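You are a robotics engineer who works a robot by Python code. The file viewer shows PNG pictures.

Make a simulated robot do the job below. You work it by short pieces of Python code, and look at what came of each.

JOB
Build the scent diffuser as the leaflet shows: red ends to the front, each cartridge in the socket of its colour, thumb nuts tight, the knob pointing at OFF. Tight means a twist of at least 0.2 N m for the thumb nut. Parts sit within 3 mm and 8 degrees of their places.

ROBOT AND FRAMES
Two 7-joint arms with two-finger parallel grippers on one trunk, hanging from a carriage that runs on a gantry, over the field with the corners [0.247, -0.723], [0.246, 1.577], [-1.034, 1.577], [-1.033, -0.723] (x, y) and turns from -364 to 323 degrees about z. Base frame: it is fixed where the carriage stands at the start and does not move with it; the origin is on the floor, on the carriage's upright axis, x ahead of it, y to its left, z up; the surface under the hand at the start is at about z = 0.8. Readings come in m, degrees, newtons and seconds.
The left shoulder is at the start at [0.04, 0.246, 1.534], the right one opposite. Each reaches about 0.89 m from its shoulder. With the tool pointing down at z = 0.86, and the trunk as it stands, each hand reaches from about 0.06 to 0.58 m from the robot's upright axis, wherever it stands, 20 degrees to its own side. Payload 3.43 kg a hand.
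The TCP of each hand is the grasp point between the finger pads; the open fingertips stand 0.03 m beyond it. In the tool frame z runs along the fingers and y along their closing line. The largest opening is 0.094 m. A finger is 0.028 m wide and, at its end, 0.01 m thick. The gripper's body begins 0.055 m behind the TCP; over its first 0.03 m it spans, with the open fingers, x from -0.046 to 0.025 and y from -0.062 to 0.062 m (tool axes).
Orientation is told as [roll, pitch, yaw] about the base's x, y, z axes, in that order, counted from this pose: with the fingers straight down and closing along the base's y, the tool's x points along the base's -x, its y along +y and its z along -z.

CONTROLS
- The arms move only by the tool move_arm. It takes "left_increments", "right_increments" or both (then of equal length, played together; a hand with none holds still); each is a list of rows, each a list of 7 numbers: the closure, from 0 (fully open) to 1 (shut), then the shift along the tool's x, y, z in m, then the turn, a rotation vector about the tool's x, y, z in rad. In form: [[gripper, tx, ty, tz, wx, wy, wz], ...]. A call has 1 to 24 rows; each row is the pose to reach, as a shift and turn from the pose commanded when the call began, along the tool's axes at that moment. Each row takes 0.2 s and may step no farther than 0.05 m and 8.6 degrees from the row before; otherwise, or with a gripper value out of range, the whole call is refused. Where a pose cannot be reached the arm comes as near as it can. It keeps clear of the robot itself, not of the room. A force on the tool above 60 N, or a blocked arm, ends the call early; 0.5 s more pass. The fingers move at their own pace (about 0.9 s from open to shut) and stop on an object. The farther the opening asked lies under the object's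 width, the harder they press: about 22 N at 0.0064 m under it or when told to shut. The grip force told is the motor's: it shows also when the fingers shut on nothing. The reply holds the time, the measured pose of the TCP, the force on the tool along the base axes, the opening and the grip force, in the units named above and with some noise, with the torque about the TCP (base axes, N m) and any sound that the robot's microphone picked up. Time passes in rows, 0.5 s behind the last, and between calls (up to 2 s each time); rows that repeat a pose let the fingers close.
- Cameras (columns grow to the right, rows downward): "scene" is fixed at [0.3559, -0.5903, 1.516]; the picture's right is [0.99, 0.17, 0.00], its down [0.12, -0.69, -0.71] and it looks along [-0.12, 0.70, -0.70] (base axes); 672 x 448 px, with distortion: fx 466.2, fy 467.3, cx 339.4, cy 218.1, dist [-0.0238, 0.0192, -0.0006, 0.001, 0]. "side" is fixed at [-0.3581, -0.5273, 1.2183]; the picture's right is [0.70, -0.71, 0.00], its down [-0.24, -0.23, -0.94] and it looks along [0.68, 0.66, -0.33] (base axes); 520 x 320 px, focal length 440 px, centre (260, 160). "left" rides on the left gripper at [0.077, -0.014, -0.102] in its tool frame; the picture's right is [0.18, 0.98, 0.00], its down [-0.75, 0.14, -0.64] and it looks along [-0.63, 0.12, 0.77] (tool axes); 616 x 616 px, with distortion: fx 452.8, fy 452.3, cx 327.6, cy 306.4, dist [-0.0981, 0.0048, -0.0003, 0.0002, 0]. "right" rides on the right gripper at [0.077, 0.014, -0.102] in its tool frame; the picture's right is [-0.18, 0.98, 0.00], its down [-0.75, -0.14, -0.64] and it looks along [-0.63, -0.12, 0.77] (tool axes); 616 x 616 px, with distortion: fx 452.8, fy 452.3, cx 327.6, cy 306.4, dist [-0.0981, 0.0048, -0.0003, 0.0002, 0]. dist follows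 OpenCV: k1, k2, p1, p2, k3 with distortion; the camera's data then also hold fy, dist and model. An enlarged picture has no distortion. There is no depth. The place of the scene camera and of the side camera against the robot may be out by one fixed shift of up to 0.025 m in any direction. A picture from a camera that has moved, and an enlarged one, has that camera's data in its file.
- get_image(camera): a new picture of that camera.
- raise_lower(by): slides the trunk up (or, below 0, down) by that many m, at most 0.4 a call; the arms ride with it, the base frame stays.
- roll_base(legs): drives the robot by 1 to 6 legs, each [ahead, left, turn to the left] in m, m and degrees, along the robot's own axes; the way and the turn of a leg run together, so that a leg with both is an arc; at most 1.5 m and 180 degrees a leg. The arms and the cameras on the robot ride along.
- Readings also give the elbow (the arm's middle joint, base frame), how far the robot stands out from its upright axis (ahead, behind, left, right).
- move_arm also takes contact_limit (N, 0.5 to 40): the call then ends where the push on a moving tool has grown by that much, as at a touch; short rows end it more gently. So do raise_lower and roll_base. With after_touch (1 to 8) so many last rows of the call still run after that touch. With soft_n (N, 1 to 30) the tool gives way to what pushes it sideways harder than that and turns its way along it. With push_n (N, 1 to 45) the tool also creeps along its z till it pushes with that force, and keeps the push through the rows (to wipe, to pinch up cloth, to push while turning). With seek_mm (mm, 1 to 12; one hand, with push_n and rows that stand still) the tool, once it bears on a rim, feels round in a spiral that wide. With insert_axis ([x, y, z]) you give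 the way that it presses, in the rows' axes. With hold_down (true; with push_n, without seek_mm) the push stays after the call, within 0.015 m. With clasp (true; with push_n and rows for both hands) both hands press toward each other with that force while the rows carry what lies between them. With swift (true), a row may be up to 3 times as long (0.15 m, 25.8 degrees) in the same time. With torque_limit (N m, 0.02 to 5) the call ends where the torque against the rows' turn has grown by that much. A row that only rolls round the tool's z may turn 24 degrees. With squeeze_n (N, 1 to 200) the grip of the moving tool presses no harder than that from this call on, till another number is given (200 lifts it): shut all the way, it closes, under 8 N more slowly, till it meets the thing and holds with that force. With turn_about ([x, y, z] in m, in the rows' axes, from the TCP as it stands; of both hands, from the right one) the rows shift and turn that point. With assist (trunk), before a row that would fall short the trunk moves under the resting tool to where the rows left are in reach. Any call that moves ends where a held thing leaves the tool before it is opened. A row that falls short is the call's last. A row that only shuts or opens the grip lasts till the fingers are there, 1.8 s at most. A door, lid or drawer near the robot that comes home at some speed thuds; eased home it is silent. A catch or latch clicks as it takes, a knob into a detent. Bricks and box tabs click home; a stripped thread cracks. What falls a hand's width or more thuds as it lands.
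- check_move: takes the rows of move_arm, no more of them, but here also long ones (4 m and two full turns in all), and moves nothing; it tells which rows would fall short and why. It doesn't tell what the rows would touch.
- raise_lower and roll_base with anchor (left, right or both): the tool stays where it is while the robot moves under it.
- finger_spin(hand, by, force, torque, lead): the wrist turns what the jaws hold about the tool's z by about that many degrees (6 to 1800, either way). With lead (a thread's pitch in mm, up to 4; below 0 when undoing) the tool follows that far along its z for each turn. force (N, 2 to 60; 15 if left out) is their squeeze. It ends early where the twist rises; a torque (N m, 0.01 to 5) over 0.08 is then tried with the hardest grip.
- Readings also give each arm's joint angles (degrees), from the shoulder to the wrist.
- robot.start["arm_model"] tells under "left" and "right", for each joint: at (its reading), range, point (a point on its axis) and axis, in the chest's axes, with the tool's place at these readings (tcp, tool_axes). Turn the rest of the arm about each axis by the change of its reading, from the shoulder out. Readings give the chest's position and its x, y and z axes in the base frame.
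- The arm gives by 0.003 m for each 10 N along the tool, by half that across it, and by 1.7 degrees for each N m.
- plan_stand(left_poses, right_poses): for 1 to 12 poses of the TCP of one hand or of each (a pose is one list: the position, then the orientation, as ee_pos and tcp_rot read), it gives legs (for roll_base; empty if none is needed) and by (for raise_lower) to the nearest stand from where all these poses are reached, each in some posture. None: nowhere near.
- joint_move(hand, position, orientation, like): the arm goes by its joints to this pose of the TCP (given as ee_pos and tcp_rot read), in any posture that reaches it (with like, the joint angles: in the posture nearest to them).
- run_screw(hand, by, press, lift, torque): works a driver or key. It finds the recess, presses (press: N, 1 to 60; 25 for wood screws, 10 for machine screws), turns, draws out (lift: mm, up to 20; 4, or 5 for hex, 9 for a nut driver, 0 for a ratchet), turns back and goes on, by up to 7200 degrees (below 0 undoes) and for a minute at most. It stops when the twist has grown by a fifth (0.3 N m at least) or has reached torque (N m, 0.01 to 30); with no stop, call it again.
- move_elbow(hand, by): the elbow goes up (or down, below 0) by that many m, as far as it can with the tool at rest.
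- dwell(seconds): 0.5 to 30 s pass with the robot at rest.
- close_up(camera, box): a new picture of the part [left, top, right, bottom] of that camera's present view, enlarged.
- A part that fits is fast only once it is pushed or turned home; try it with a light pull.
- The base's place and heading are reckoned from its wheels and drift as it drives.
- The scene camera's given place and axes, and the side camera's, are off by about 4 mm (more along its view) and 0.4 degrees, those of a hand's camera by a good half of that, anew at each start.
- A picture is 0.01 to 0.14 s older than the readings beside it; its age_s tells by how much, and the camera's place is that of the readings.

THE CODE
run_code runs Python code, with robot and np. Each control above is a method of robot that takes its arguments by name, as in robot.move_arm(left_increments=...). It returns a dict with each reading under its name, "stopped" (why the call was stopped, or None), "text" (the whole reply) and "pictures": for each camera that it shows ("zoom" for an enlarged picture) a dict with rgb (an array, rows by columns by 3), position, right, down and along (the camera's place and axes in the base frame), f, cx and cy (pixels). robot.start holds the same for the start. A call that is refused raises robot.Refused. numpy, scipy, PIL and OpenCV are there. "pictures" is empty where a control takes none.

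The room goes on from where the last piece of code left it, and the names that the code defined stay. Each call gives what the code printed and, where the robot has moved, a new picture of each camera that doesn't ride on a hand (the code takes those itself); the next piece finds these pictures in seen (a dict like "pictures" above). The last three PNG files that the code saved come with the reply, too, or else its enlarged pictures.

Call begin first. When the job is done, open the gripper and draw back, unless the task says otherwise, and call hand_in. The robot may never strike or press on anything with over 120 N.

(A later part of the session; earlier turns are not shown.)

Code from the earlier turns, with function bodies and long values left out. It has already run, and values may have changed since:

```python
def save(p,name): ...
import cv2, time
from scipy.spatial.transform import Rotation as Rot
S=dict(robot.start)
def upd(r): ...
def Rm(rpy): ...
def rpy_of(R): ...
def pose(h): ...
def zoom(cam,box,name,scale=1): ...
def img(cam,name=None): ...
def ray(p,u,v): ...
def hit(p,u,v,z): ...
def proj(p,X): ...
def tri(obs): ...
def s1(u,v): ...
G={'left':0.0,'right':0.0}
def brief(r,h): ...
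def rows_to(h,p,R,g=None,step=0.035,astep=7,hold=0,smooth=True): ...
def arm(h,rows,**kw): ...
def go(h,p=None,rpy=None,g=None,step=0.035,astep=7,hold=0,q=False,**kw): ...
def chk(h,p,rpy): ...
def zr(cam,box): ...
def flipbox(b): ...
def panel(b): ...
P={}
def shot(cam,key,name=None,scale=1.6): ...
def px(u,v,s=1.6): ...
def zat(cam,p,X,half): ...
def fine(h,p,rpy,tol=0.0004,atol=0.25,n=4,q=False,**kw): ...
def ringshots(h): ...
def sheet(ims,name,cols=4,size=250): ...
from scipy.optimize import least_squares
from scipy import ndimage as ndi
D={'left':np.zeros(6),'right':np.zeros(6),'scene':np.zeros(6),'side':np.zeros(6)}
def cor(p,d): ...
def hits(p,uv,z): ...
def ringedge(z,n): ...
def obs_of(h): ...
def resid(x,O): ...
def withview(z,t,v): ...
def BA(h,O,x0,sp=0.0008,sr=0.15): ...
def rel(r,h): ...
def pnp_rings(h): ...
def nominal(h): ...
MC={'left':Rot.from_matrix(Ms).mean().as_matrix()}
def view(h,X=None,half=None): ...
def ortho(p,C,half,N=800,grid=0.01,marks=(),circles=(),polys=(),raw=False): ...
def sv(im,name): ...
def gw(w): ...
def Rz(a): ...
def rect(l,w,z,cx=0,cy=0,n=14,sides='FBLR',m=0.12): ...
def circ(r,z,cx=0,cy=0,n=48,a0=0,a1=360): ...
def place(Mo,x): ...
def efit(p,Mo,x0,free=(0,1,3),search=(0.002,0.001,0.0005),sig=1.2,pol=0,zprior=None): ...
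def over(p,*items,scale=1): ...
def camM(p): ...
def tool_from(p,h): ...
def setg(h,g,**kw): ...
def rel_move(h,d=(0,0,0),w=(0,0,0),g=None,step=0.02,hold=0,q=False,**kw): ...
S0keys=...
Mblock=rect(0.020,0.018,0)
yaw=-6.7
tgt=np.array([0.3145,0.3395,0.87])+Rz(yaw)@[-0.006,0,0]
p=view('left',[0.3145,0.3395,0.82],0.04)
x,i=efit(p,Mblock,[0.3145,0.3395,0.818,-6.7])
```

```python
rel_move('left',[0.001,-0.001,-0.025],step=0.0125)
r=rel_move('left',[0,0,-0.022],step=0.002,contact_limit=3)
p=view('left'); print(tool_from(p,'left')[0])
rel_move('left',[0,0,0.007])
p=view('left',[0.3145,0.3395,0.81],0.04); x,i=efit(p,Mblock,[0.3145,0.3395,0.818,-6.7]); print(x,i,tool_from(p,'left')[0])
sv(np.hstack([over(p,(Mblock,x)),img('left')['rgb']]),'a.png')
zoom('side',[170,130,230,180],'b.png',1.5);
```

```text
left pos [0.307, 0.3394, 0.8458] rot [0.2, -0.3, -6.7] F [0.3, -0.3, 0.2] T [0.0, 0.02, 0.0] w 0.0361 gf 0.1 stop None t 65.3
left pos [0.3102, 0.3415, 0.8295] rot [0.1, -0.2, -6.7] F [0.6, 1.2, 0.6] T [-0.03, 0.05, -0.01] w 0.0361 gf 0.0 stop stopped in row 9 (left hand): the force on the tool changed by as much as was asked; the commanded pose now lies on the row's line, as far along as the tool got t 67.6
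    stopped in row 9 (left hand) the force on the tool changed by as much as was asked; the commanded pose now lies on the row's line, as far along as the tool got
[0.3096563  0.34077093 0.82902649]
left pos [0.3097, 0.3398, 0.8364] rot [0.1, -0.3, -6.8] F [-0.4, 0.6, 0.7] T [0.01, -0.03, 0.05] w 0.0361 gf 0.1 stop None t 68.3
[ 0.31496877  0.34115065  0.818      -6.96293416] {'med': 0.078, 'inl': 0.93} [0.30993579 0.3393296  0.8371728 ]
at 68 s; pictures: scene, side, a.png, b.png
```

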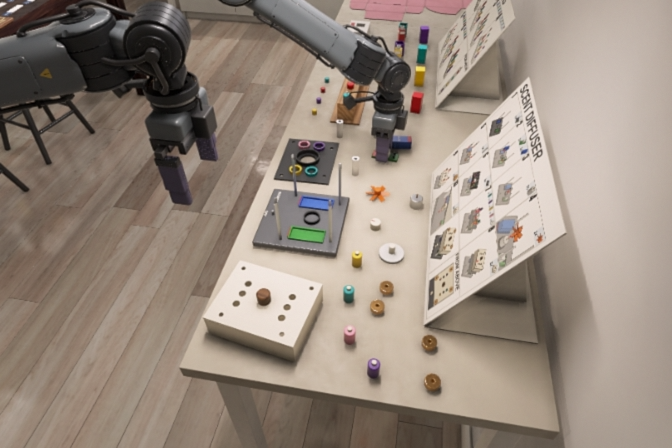

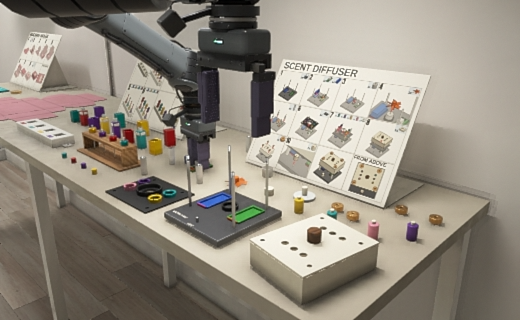

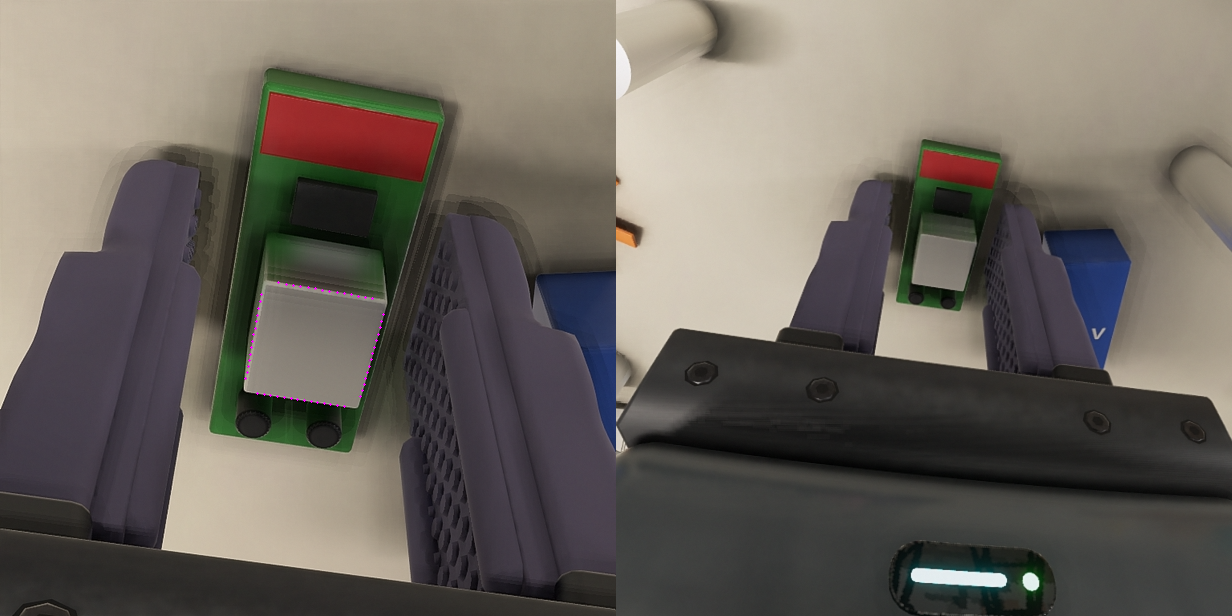

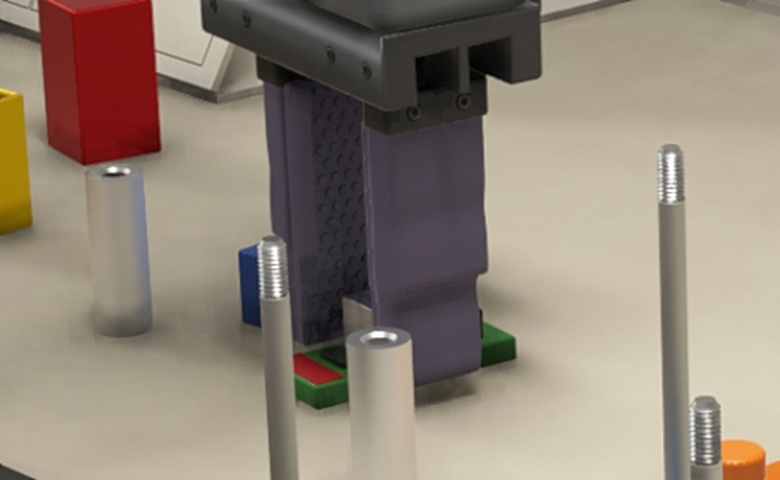

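```python
rel_move('left',[-0.0005,0.0018,0.0003],q=True)
r=setg('left',1.0,squeeze_n=20); brief(r,'left')
p=view('left',[0.3145,0.3395,0.81],0.04); P['board_grip']=p; print(tool_from(p,'left')[0])
Mred=rect(0.009,0.024,0,cx=-0.0265)
sv(ortho(p,[0.3145,0.34,0.805],0.04,N=800,grid=0.005),'a.png'); sv(img('left')['rgb'],'b.png')
```

```text
left pos [0.3102, 0.3424, 0.8374] rot [0.2, -0.3, -6.8] F [0.7, 0.7, -0.5] T [-0.02, 0.0, 0.02] w 0.017 gf 22.1 stop None t 69.7
[0.30917201 0.34002349 0.83769015]
at 70 s; pictures: scene, side, a.png, b.png
```

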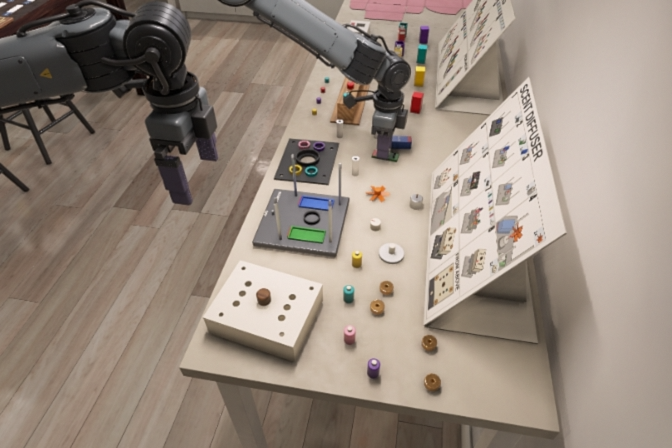

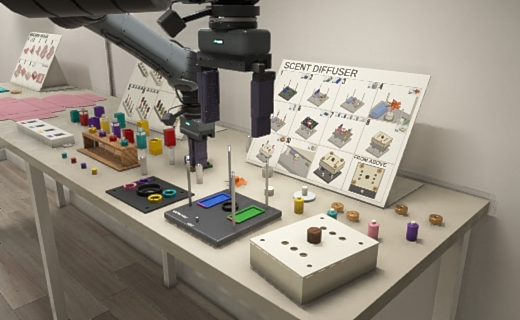

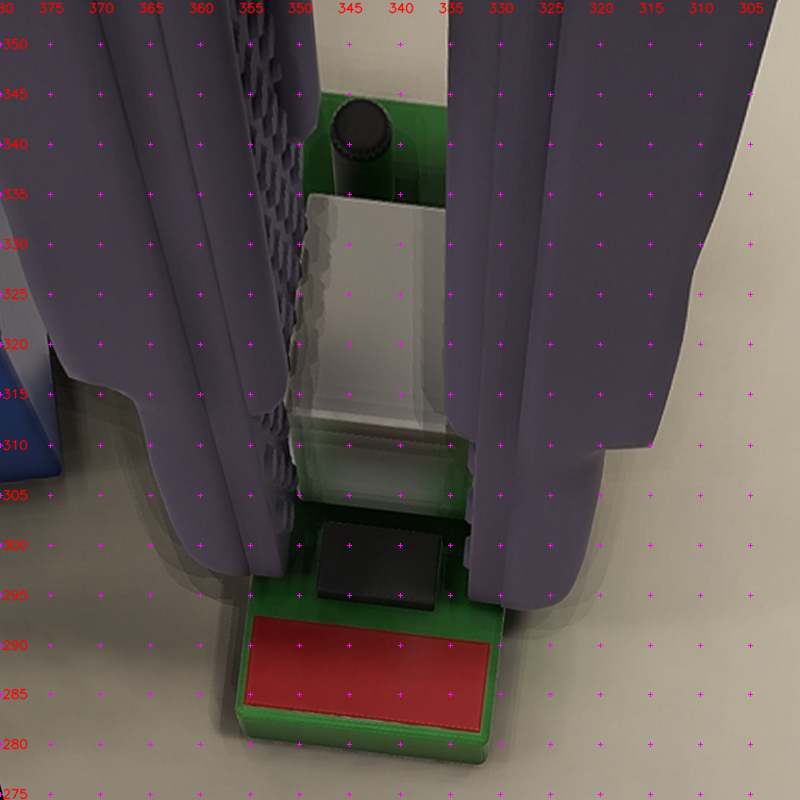

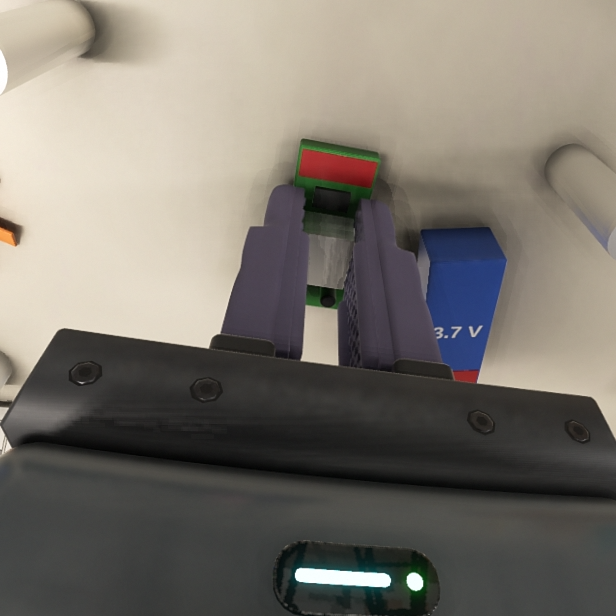

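```python
rel_move('left',[0,0,0.02],step=0.01,q=True)
go('left',[0.30,0.33,1.0],[0,0,-6.7],q=True)
tg=np.array([0.1863-0.0036,0.0335,1.0])
go('left',tg,[0,0,0],q=True); fine('left',tg,[0,0,0],tol=0.001,n=2)
tg[2]=0.93; go('left',tg,[0,0,0],step=0.02)
p=view('left',[0.18,0.035,0.83],0.06); print(tool_from(p,'left')[0])
sv(np.hstack([ortho(p,[0.18,0.04,0.818],0.05,N=616,grid=0.01),img('left')['rgb']]),'a.png')
zoom('scene',[250,130,370,260],'b.png',1.3);
```

```text
left pos [0.181, 0.0338, 1.001] rot [-0.1, -0.1, -0.2] F [-1.6, 0.0, 0.5] T [0.03, 0.01, 0.03] w 0.017 gf 21.8 stop None t 75.5
left pos [0.1838, 0.0343, 0.9305] rot [0.0, 0.0, 0.2] F [-0.1, 0.1, -1.0] T [-0.03, -0.01, -0.03] w 0.017 gf 22.0 stop None t 77.6
[0.18203242 0.03274486 0.92989692]
at 78 s; pictures: scene, side, a.png, b.png
```

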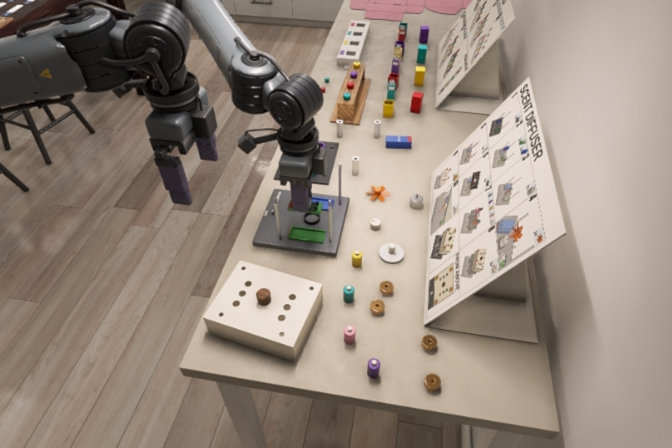

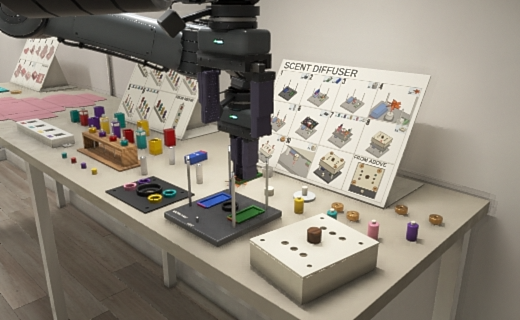

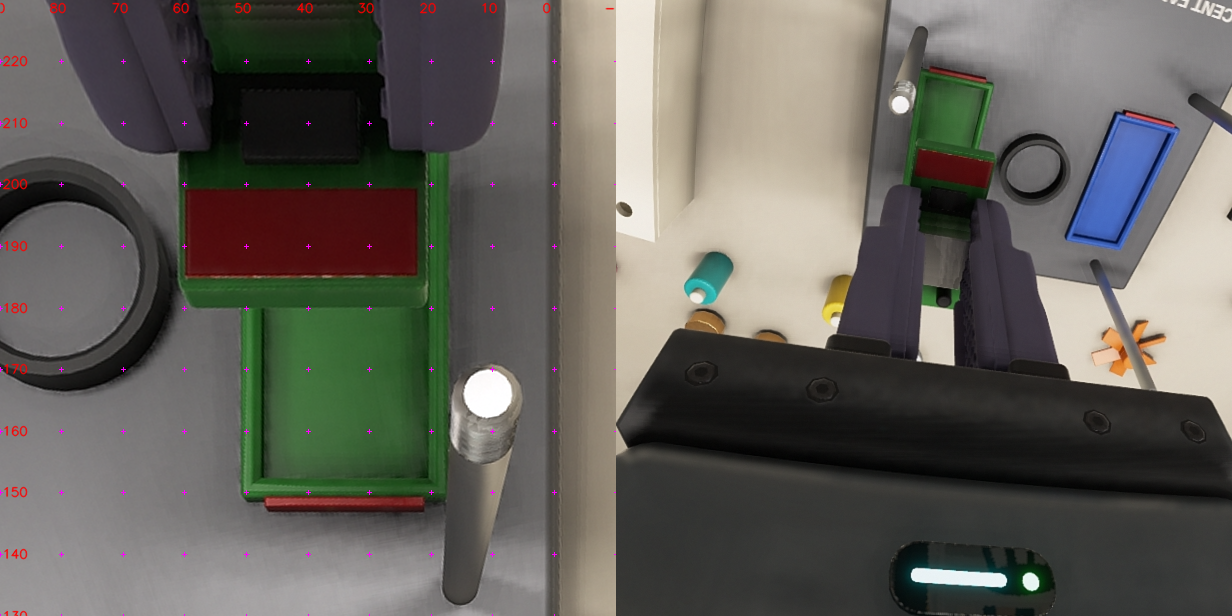

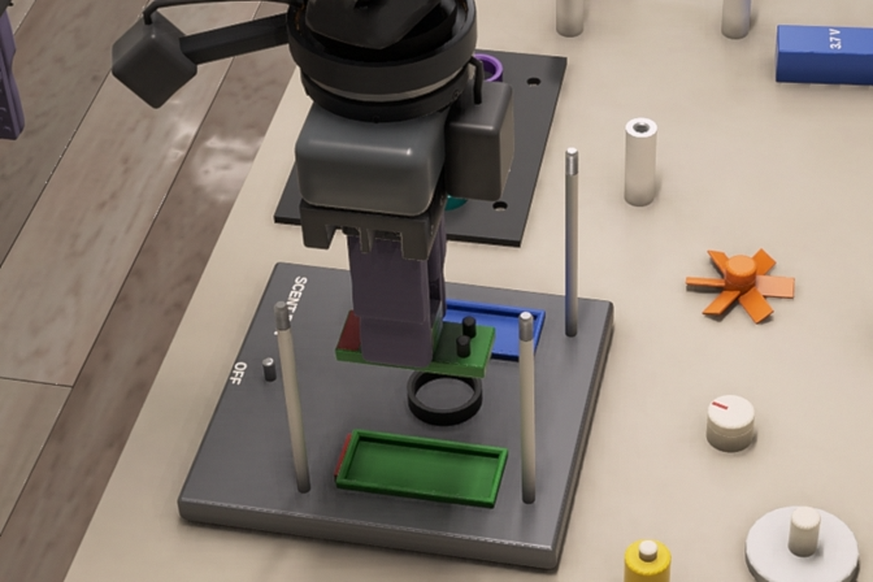

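```python
rel_move('left',[0.0003,0.0005,-0.04],step=0.015,q=True)
rel_move('left',[0,0,-0.0285],step=0.005,contact_limit=4)
p=view('left',[0.17,0.035,0.82],0.035); t,R=tool_from(p,'left'); print(t,rpy_of(R))
sv(np.hstack([ortho(p,[0.17,0.035,0.819],0.03,N=700,grid=0.005),ortho(p,[0.17,0.035,t[2]-0.0377],0.03,N=700,grid=0.005)]),'a.png')
zoom('scene',[280,215,335,255],'b.png',1.3); zoom('side',[215,190,275,232],'c.png',1.6);
```

```text
left pos [0.1836, 0.0339, 0.8597] rot [0.0, 0.0, 0.2] F [-0.1, -1.2, -0.6] T [-0.05, -0.03, 0.0] w 0.017 gf 21.7 stop None t 80.3
[0.18349637 0.03132479 0.85973207] [ 0.03739565 -0.09135967  0.26610495]
at 80 s; pictures: scene, side, a.png, b.png, c.png
```

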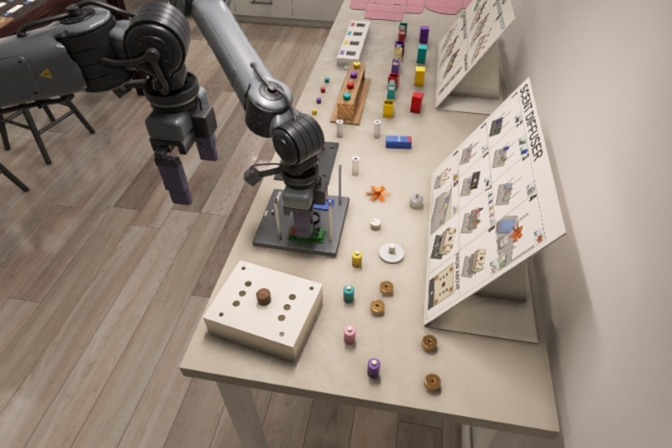

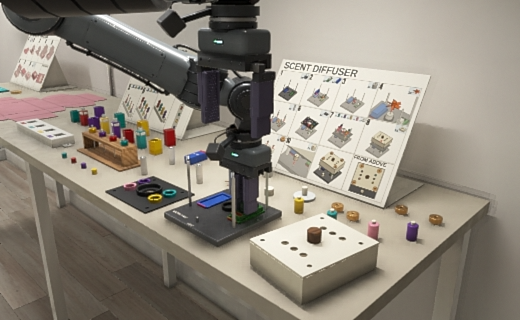

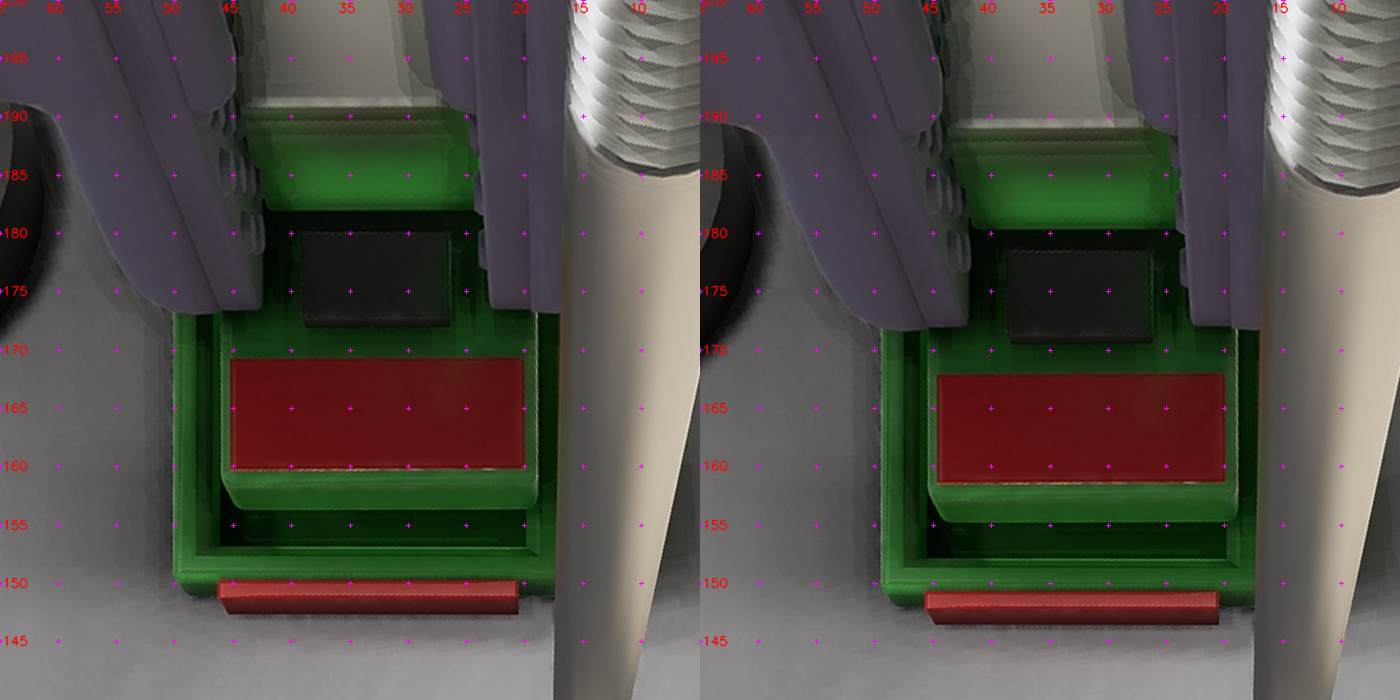

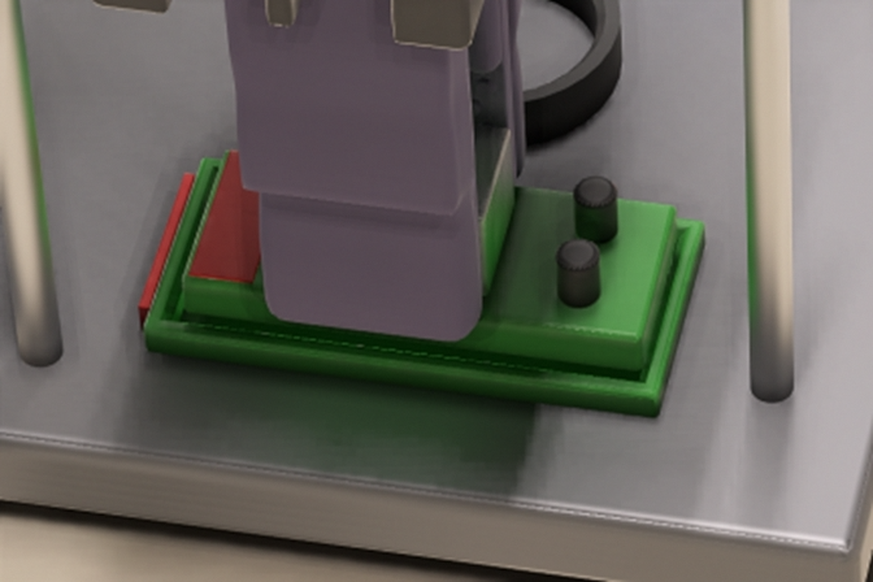

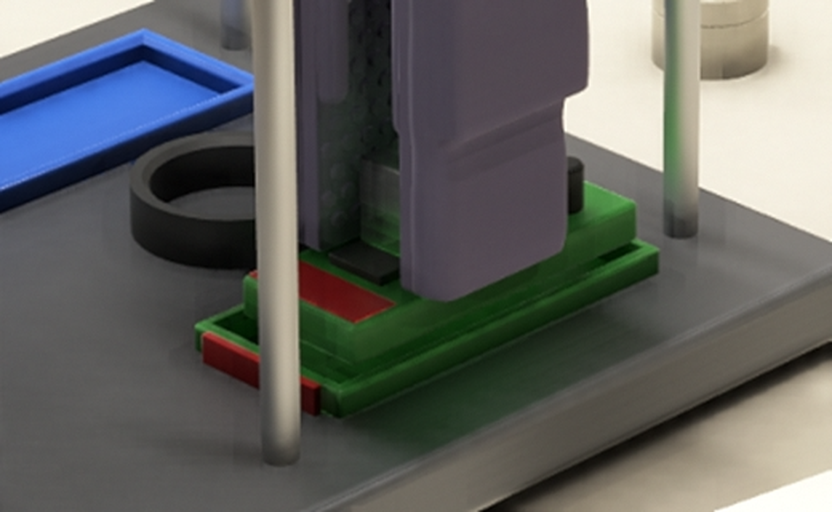

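```python
rel_move('left',[-0.0013,0.0013,0],q=True)
p=view('left',[0.17,0.035,0.82],0.035); t,R=tool_from(p,'left'); print(t)
A=ortho(p,[0.17,0.035,0.8205],0.03,N=700,grid=0.005)
rel_move('left',[0,0,-0.010],step=0.001,contact_limit=4)
p=view('left',[0.17,0.035,0.82],0.035); t,R=tool_from(p,'left'); print(t)
sv(np.hstack([A,ortho(p,[0.17,0.035,0.8205],0.03,N=700,grid=0.005)]),'a.png')
zoom('scene',[280,215,335,255],'b.png',1.3); zoom('side',[215,190,275,232],'c.png',1.6);
```

```text
[0.18181972 0.03427845 0.85893954]
left pos [0.1819, 0.0329, 0.8537] rot [0.0, -0.1, 0.2] F [-0.1, 0.0, 0.7] T [0.06, -0.04, -0.01] w 0.017 gf 22.2 stop stopped in row 10 (left hand): the force on the tool changed by as much as was asked; the commanded pose now lies on the row's line, as far along as the tool got t 83.3
    heard snap
    stopped in row 10 (left hand) the force on the tool changed by as much as was asked; the commanded pose now lies on the row's line, as far along as the tool got
[0.1817092  0.03344761 0.85555925]
at 83 s; pictures: scene, side, a.png, b.png, c.png
```

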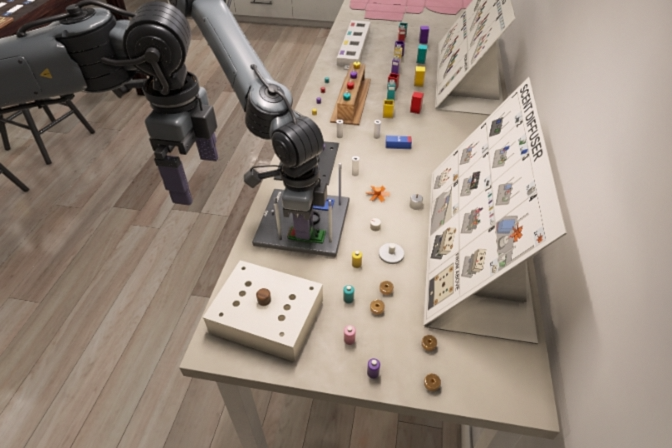

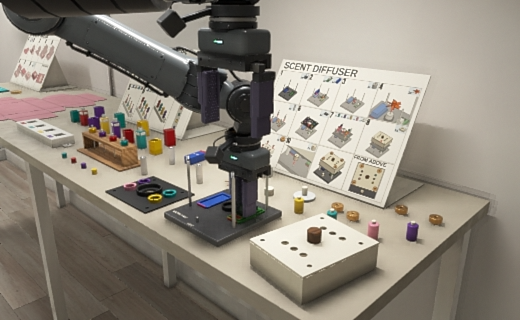

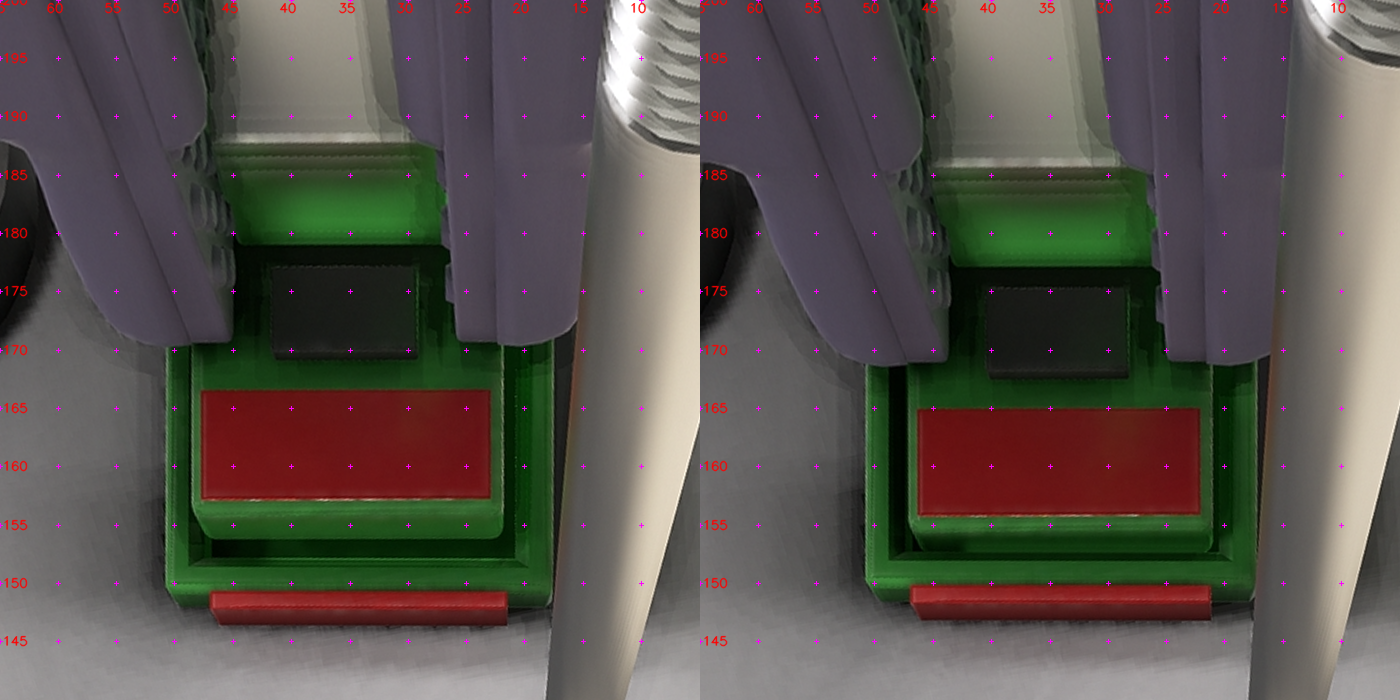

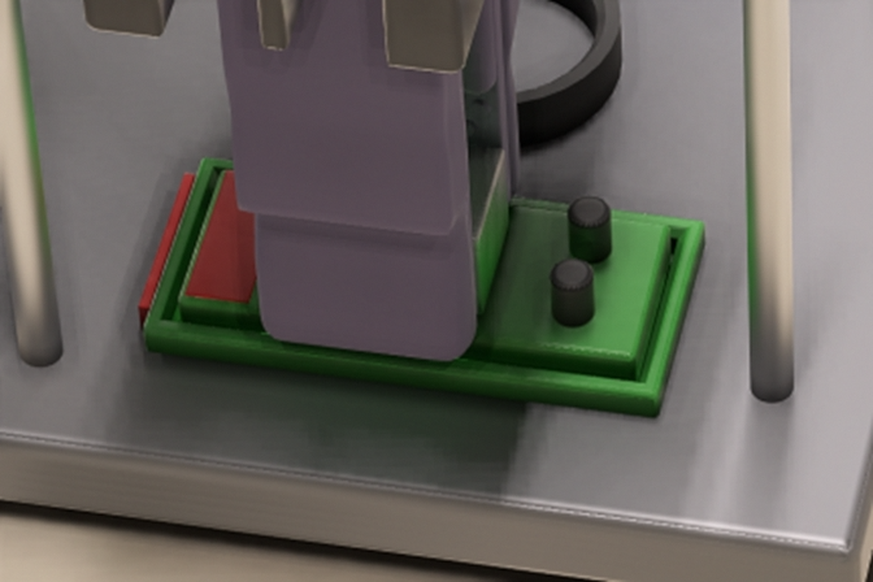

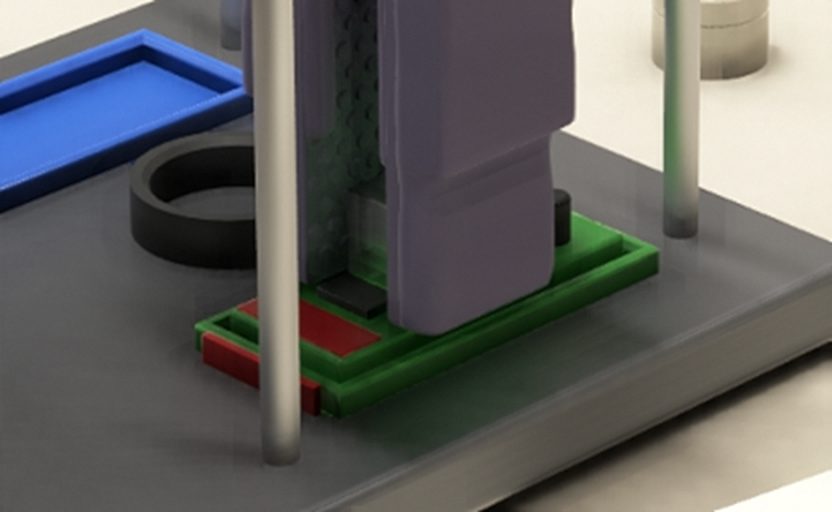

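```python
rel_move('left',[0,0,-0.004],step=0.001,contact_limit=7)
r=setg('left',gw(0.028)); brief(r,'left')
rel_move('left',[0,0,0.03],step=0.01,q=True)
rel_move('left',[0,0,0.11],step=0.03,q=True)
p=view('left',[0.185,0.06,0.82],0.06); sv(ortho(p,[0.185,0.06,0.821],0.055,N=700),'a.png')
go('left',[0.30,0.33,1.0],[0,0,-90],q=True,g=gw(0.040))
byaw=6.2; bc=np.array([0.3395,0.3925,0.82])
tg=bc+Rz(byaw)@[0.007,0,0]; tg[2]=0.95
go('left',tg,[0,0,byaw-180],q=True); tg[2]=0.88
go('left',tg,[0,0,byaw-180]); print(S['left_joint angles'])
Mbat=rect(0.063,0.0255,0)
p=view('left',bc,0.045); x,i=efit(p,Mbat,[*bc,byaw]); print(x,i,tool_from(p,'left')[0])
sv(np.hstack([over(p,(Mbat,x)),ortho(p,bc,0.04,N=616,grid=0.005)]),'b.png')
```

```text
left pos [0.1819, 0.0329, 0.8537] rot [0.0, -0.1, 0.2] F [-0.4, 0.0, 0.5] T [0.02, -0.03, -0.01] w 0.017 gf 22.3 stop stopped in row 4 (left hand): the force on the tool changed by as much as was asked; the commanded pose now lies on the row's line, as far along as the tool got t 84.6
    stopped in row 4 (left hand) the force on the tool changed by as much as was asked; the commanded pose now lies on the row's line, as far along as the tool got
left pos [0.1794, 0.0345, 0.8541] rot [0.0, -0.1, 0.2] F [0.0, 0.5, -0.1] T [0.02, 0.0, -0.04] w 0.028 gf 0.0 stop None t 85.4
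left pos [0.3487, 0.3934, 0.8788] rot [0.1, -0.2, -173.7] F [0.5, -0.2, 0.0] T [-0.02, 0.01, 0.0] w 0.04 gf 0.1 stop None t 94.5
[25.2, 17.9, -18.3, 44.2, -45.5, -55.8, -123.4]
[0.34111933 0.39242816 0.82       6.73043517] {'med': 0.024, 'inl': 0.75} [0.34692219 0.39167348 0.8787308 ]
at 95 s; pictures: scene, side, a.png, b.png
```

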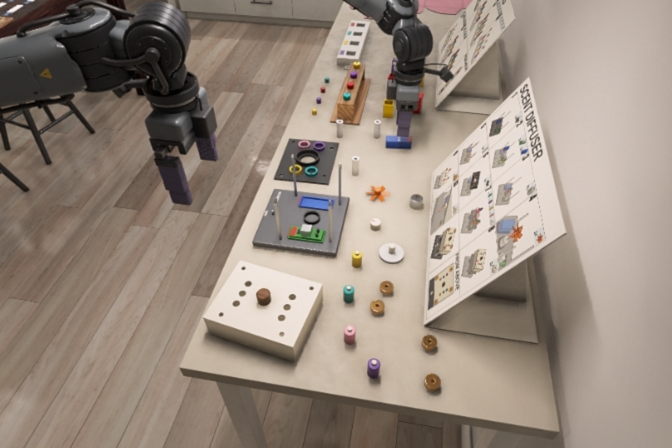

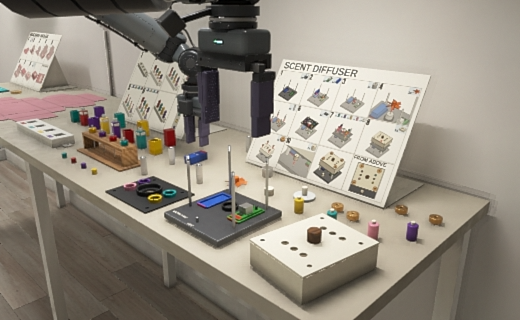

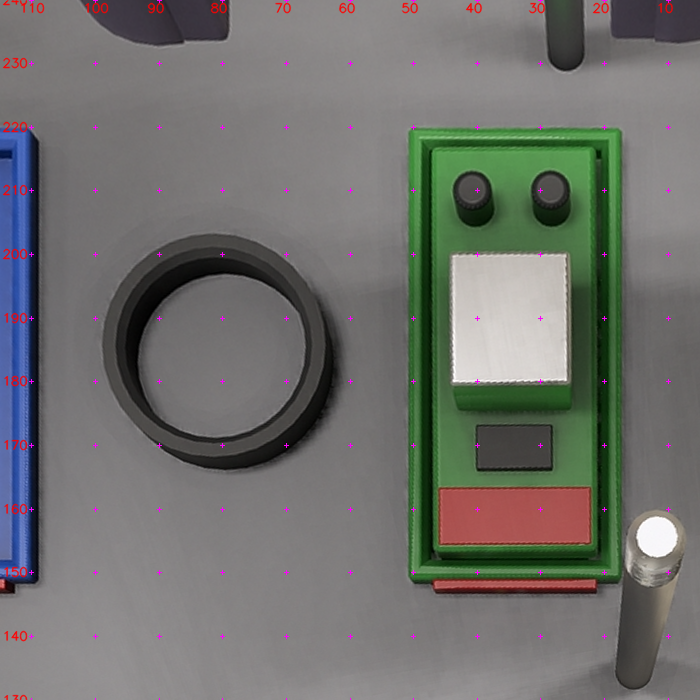

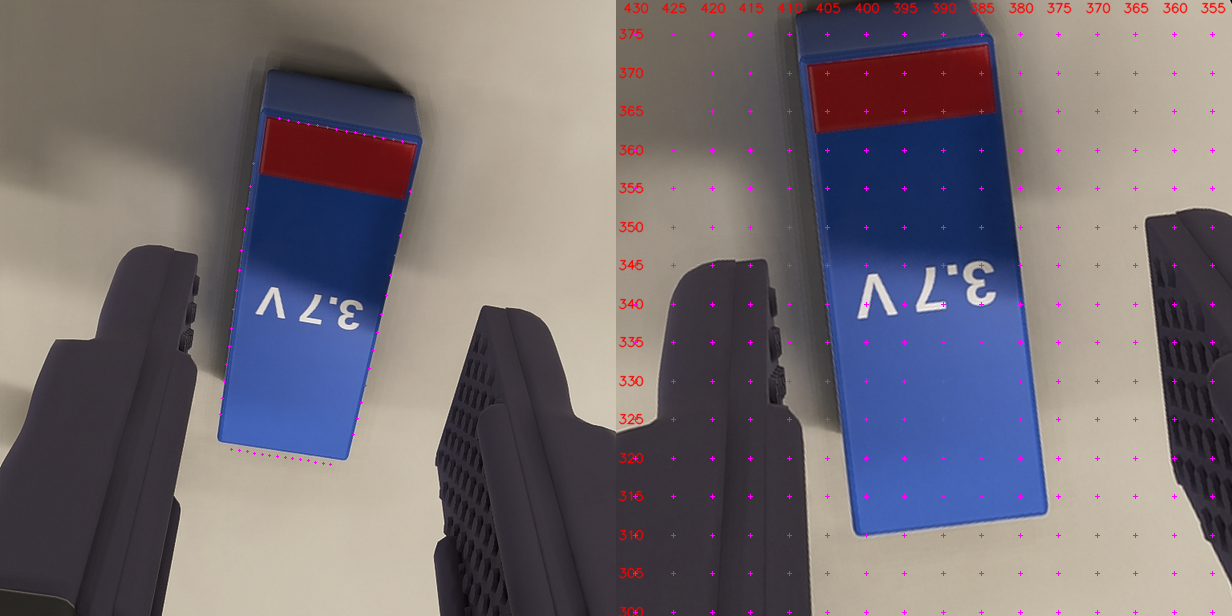

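```python
rel_move('left',[0.002,0.0016,-0.02],w=[0,0,0.4],step=0.01,q=True)
rel_move('left',[0,0,-0.0205],step=0.005,contact_limit=4)
p=view('left',bc,0.045); t,R=tool_from(p,'left'); print(t,rpy_of(R))
sv(np.hstack([p['rgb'],ortho(p,bc,0.04,N=616,grid=0.005)]),'a.png')
```

```text
left pos [0.3499, 0.3944, 0.8377] rot [0.2, -0.2, -173.1] F [-0.2, 0.4, 0.4] T [-0.01, 0.01, 0.01] w 0.04 gf 0.1 stop None t 97.3
[0.3489543  0.39464721 0.83780717] [ 1.06700884e-01 -2.08533367e-01 -1.73198712e+02]
at 97 s; pictures: scene, side, a.png
```

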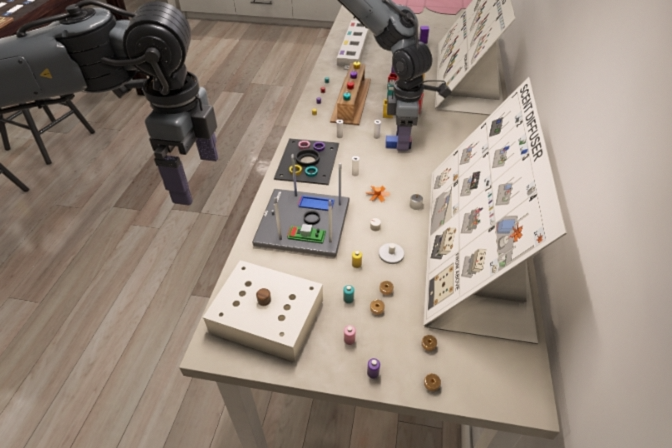

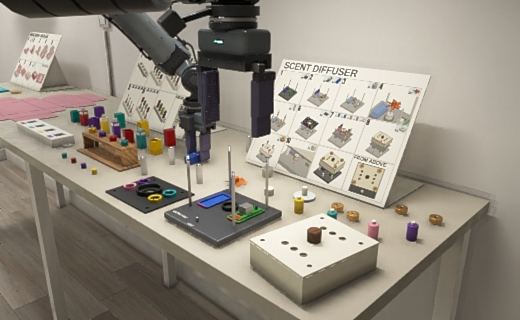

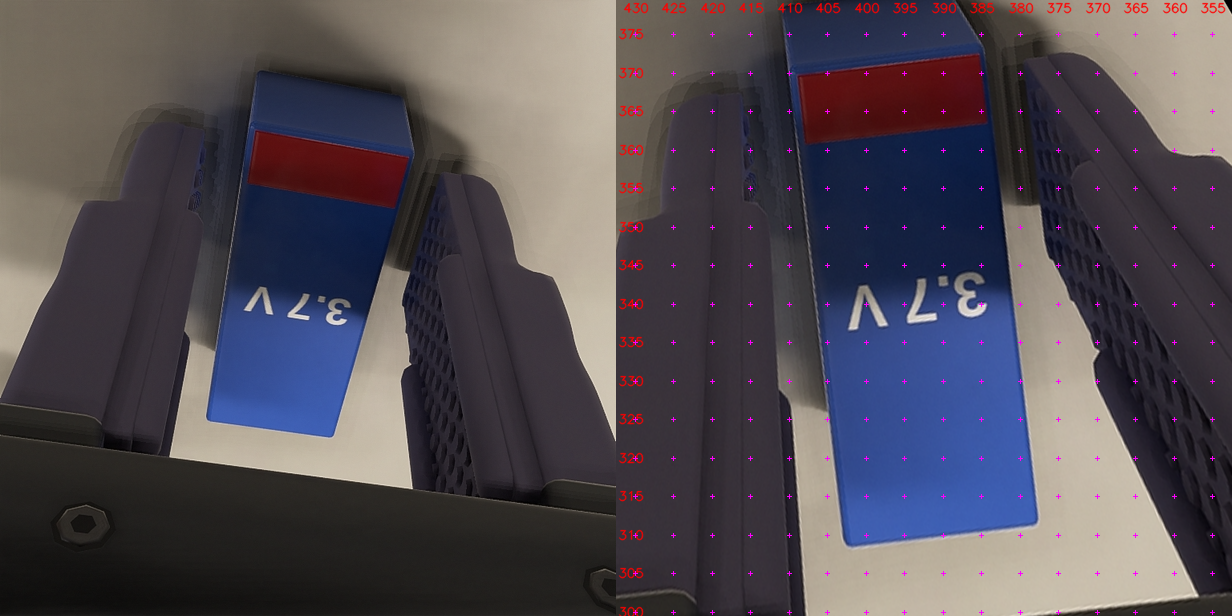

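```python
r=setg('left',1.0); brief(r,'left')
rel_move('left',[0,0,0.02],step=0.01,q=True)
go('left',[0.33,0.38,0.96],[0,0,-173],q=True)
go('left',[0.27,0.28,1.0],[0,0,-90],q=True)
tg=np.array([0.1858-0.0081,0.1277,1.0])
go('left',tg,[0,0,0],q=True); fine('left',tg,[0,0,0],tol=0.001,n=2)
tg[2]=0.92; go('left',tg,[0,0,0],step=0.02)
tg[2]=0.89; go('left',tg,[0,0,0],step=0.015,q=True)
rel_move('left',[0,0,0.862-S['left_ee_pos'][2]],step=0.005,contact_limit=4)
def look_tray(y,zb):
    p=view('left',[0.165,y,0.82],0.035); t,R=tool_from(p,'left'); print(t,rpy_of(R))
    return np.hstack([ortho(p,[0.165,y,0.819],0.025,N=700,grid=0.005),ortho(p,[0.165,y,t[2]-zb],0.025,N=700,grid=0.005)])
sv(look_tray(0.128,0.0378),'a.png')
zoom('scene',[285,180,345,222],'b.png',1.3); zoom('side',[185,172,245,214],'c.png',1.6);
```

```text
left pos [0.3499, 0.3946, 0.8376] rot [0.2, -0.2, -173.1] F [0.0, -0.2, -0.7] T [-0.01, -0.01, 0.03] w 0.0253 gf 21.6 stop None t 98.3
left pos [0.1794, 0.1271, 0.9996] rot [0.0, -0.3, 0.0] F [-0.3, 0.0, -0.7] T [0.01, 0.01, -0.02] w 0.0253 gf 22.0 stop None t 107.1
left pos [0.1755, 0.1277, 0.9188] rot [0.1, -0.2, 0.0] F [-0.2, -0.3, 0.4] T [0.04, -0.01, -0.03] w 0.0253 gf 21.8 stop None t 108.3
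left pos [0.1788, 0.1279, 0.8603] rot [0.0, 0.4, 0.0] F [0.6, -0.6, -0.1] T [0.02, 0.01, 0.0] w 0.0253 gf 22.1 stop None t 110.9
[0.177915   0.12634205 0.86144144] [ 0.03145255  0.27340233 -0.01043593]
at 111 s; pictures: scene, side, a.png, b.png, c.png
```

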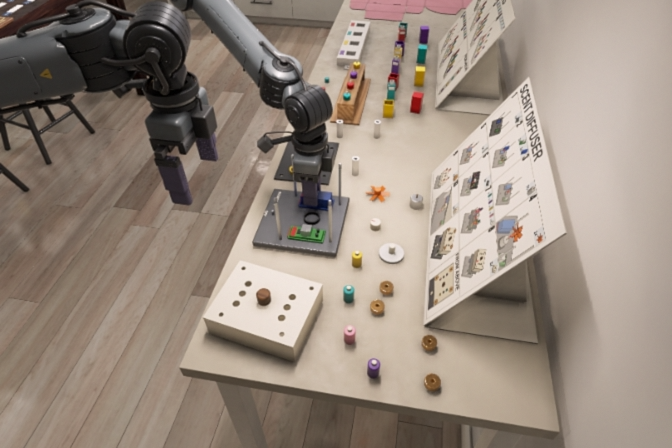

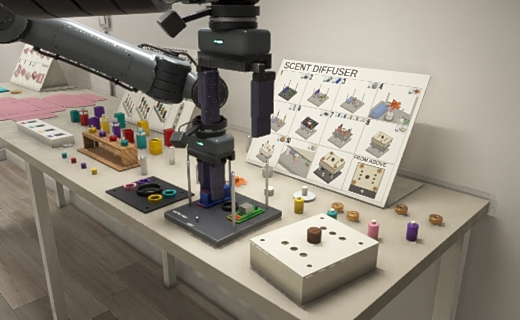

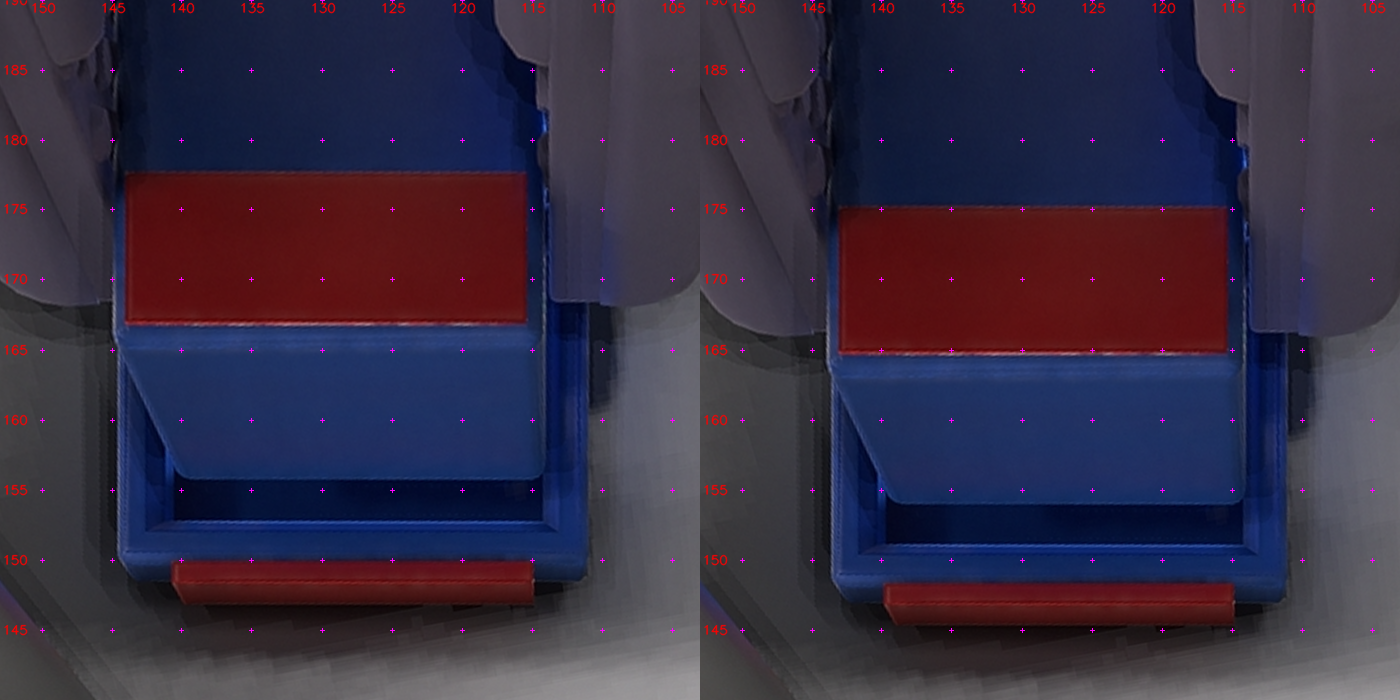

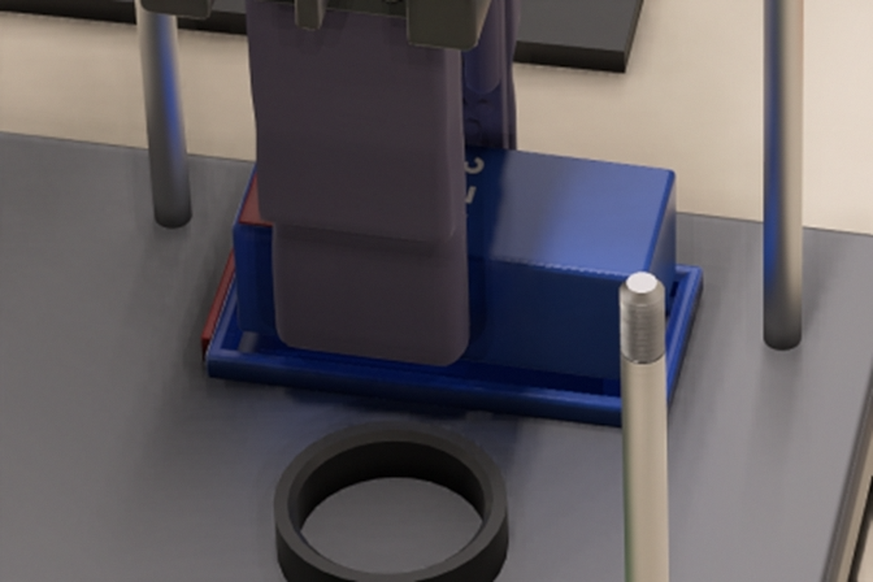

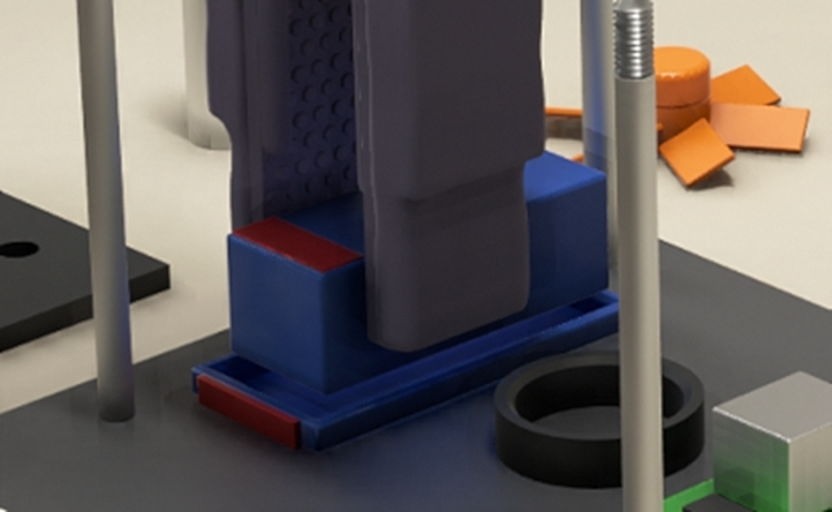

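```python
rel_move('left',[-0.0006,0.0006,-0.001],q=True)
rel_move('left',[0,0,-0.012],step=0.001,contact_limit=7)
sv(look_tray(0.128,0.0378),'a.png')
zoom('scene',[285,180,345,222],'b.png',1.3); zoom('side',[185,172,245,214],'c.png',1.6);
```

```text
left pos [0.1768, 0.1284, 0.8539] rot [0.1, 0.2, 0.0] F [-0.6, 0.6, 0.6] T [0.01, -0.05, 0.02] w 0.0253 gf 22.4 stop stopped in row 11 (left hand): the force on the tool changed by as much as was asked; the commanded pose now lies on the row's line, as far along as the tool got t 114.1
    heard snap
    stopped in row 11 (left hand) the force on the tool changed by as much as was asked; the commanded pose now lies on the row's line, as far along as the tool got
[0.17835911 0.12778301 0.85480838] [ 0.19152384  0.02902369 -0.04308621]
at 114 s; pictures: scene, side, a.png, b.png, c.png
```

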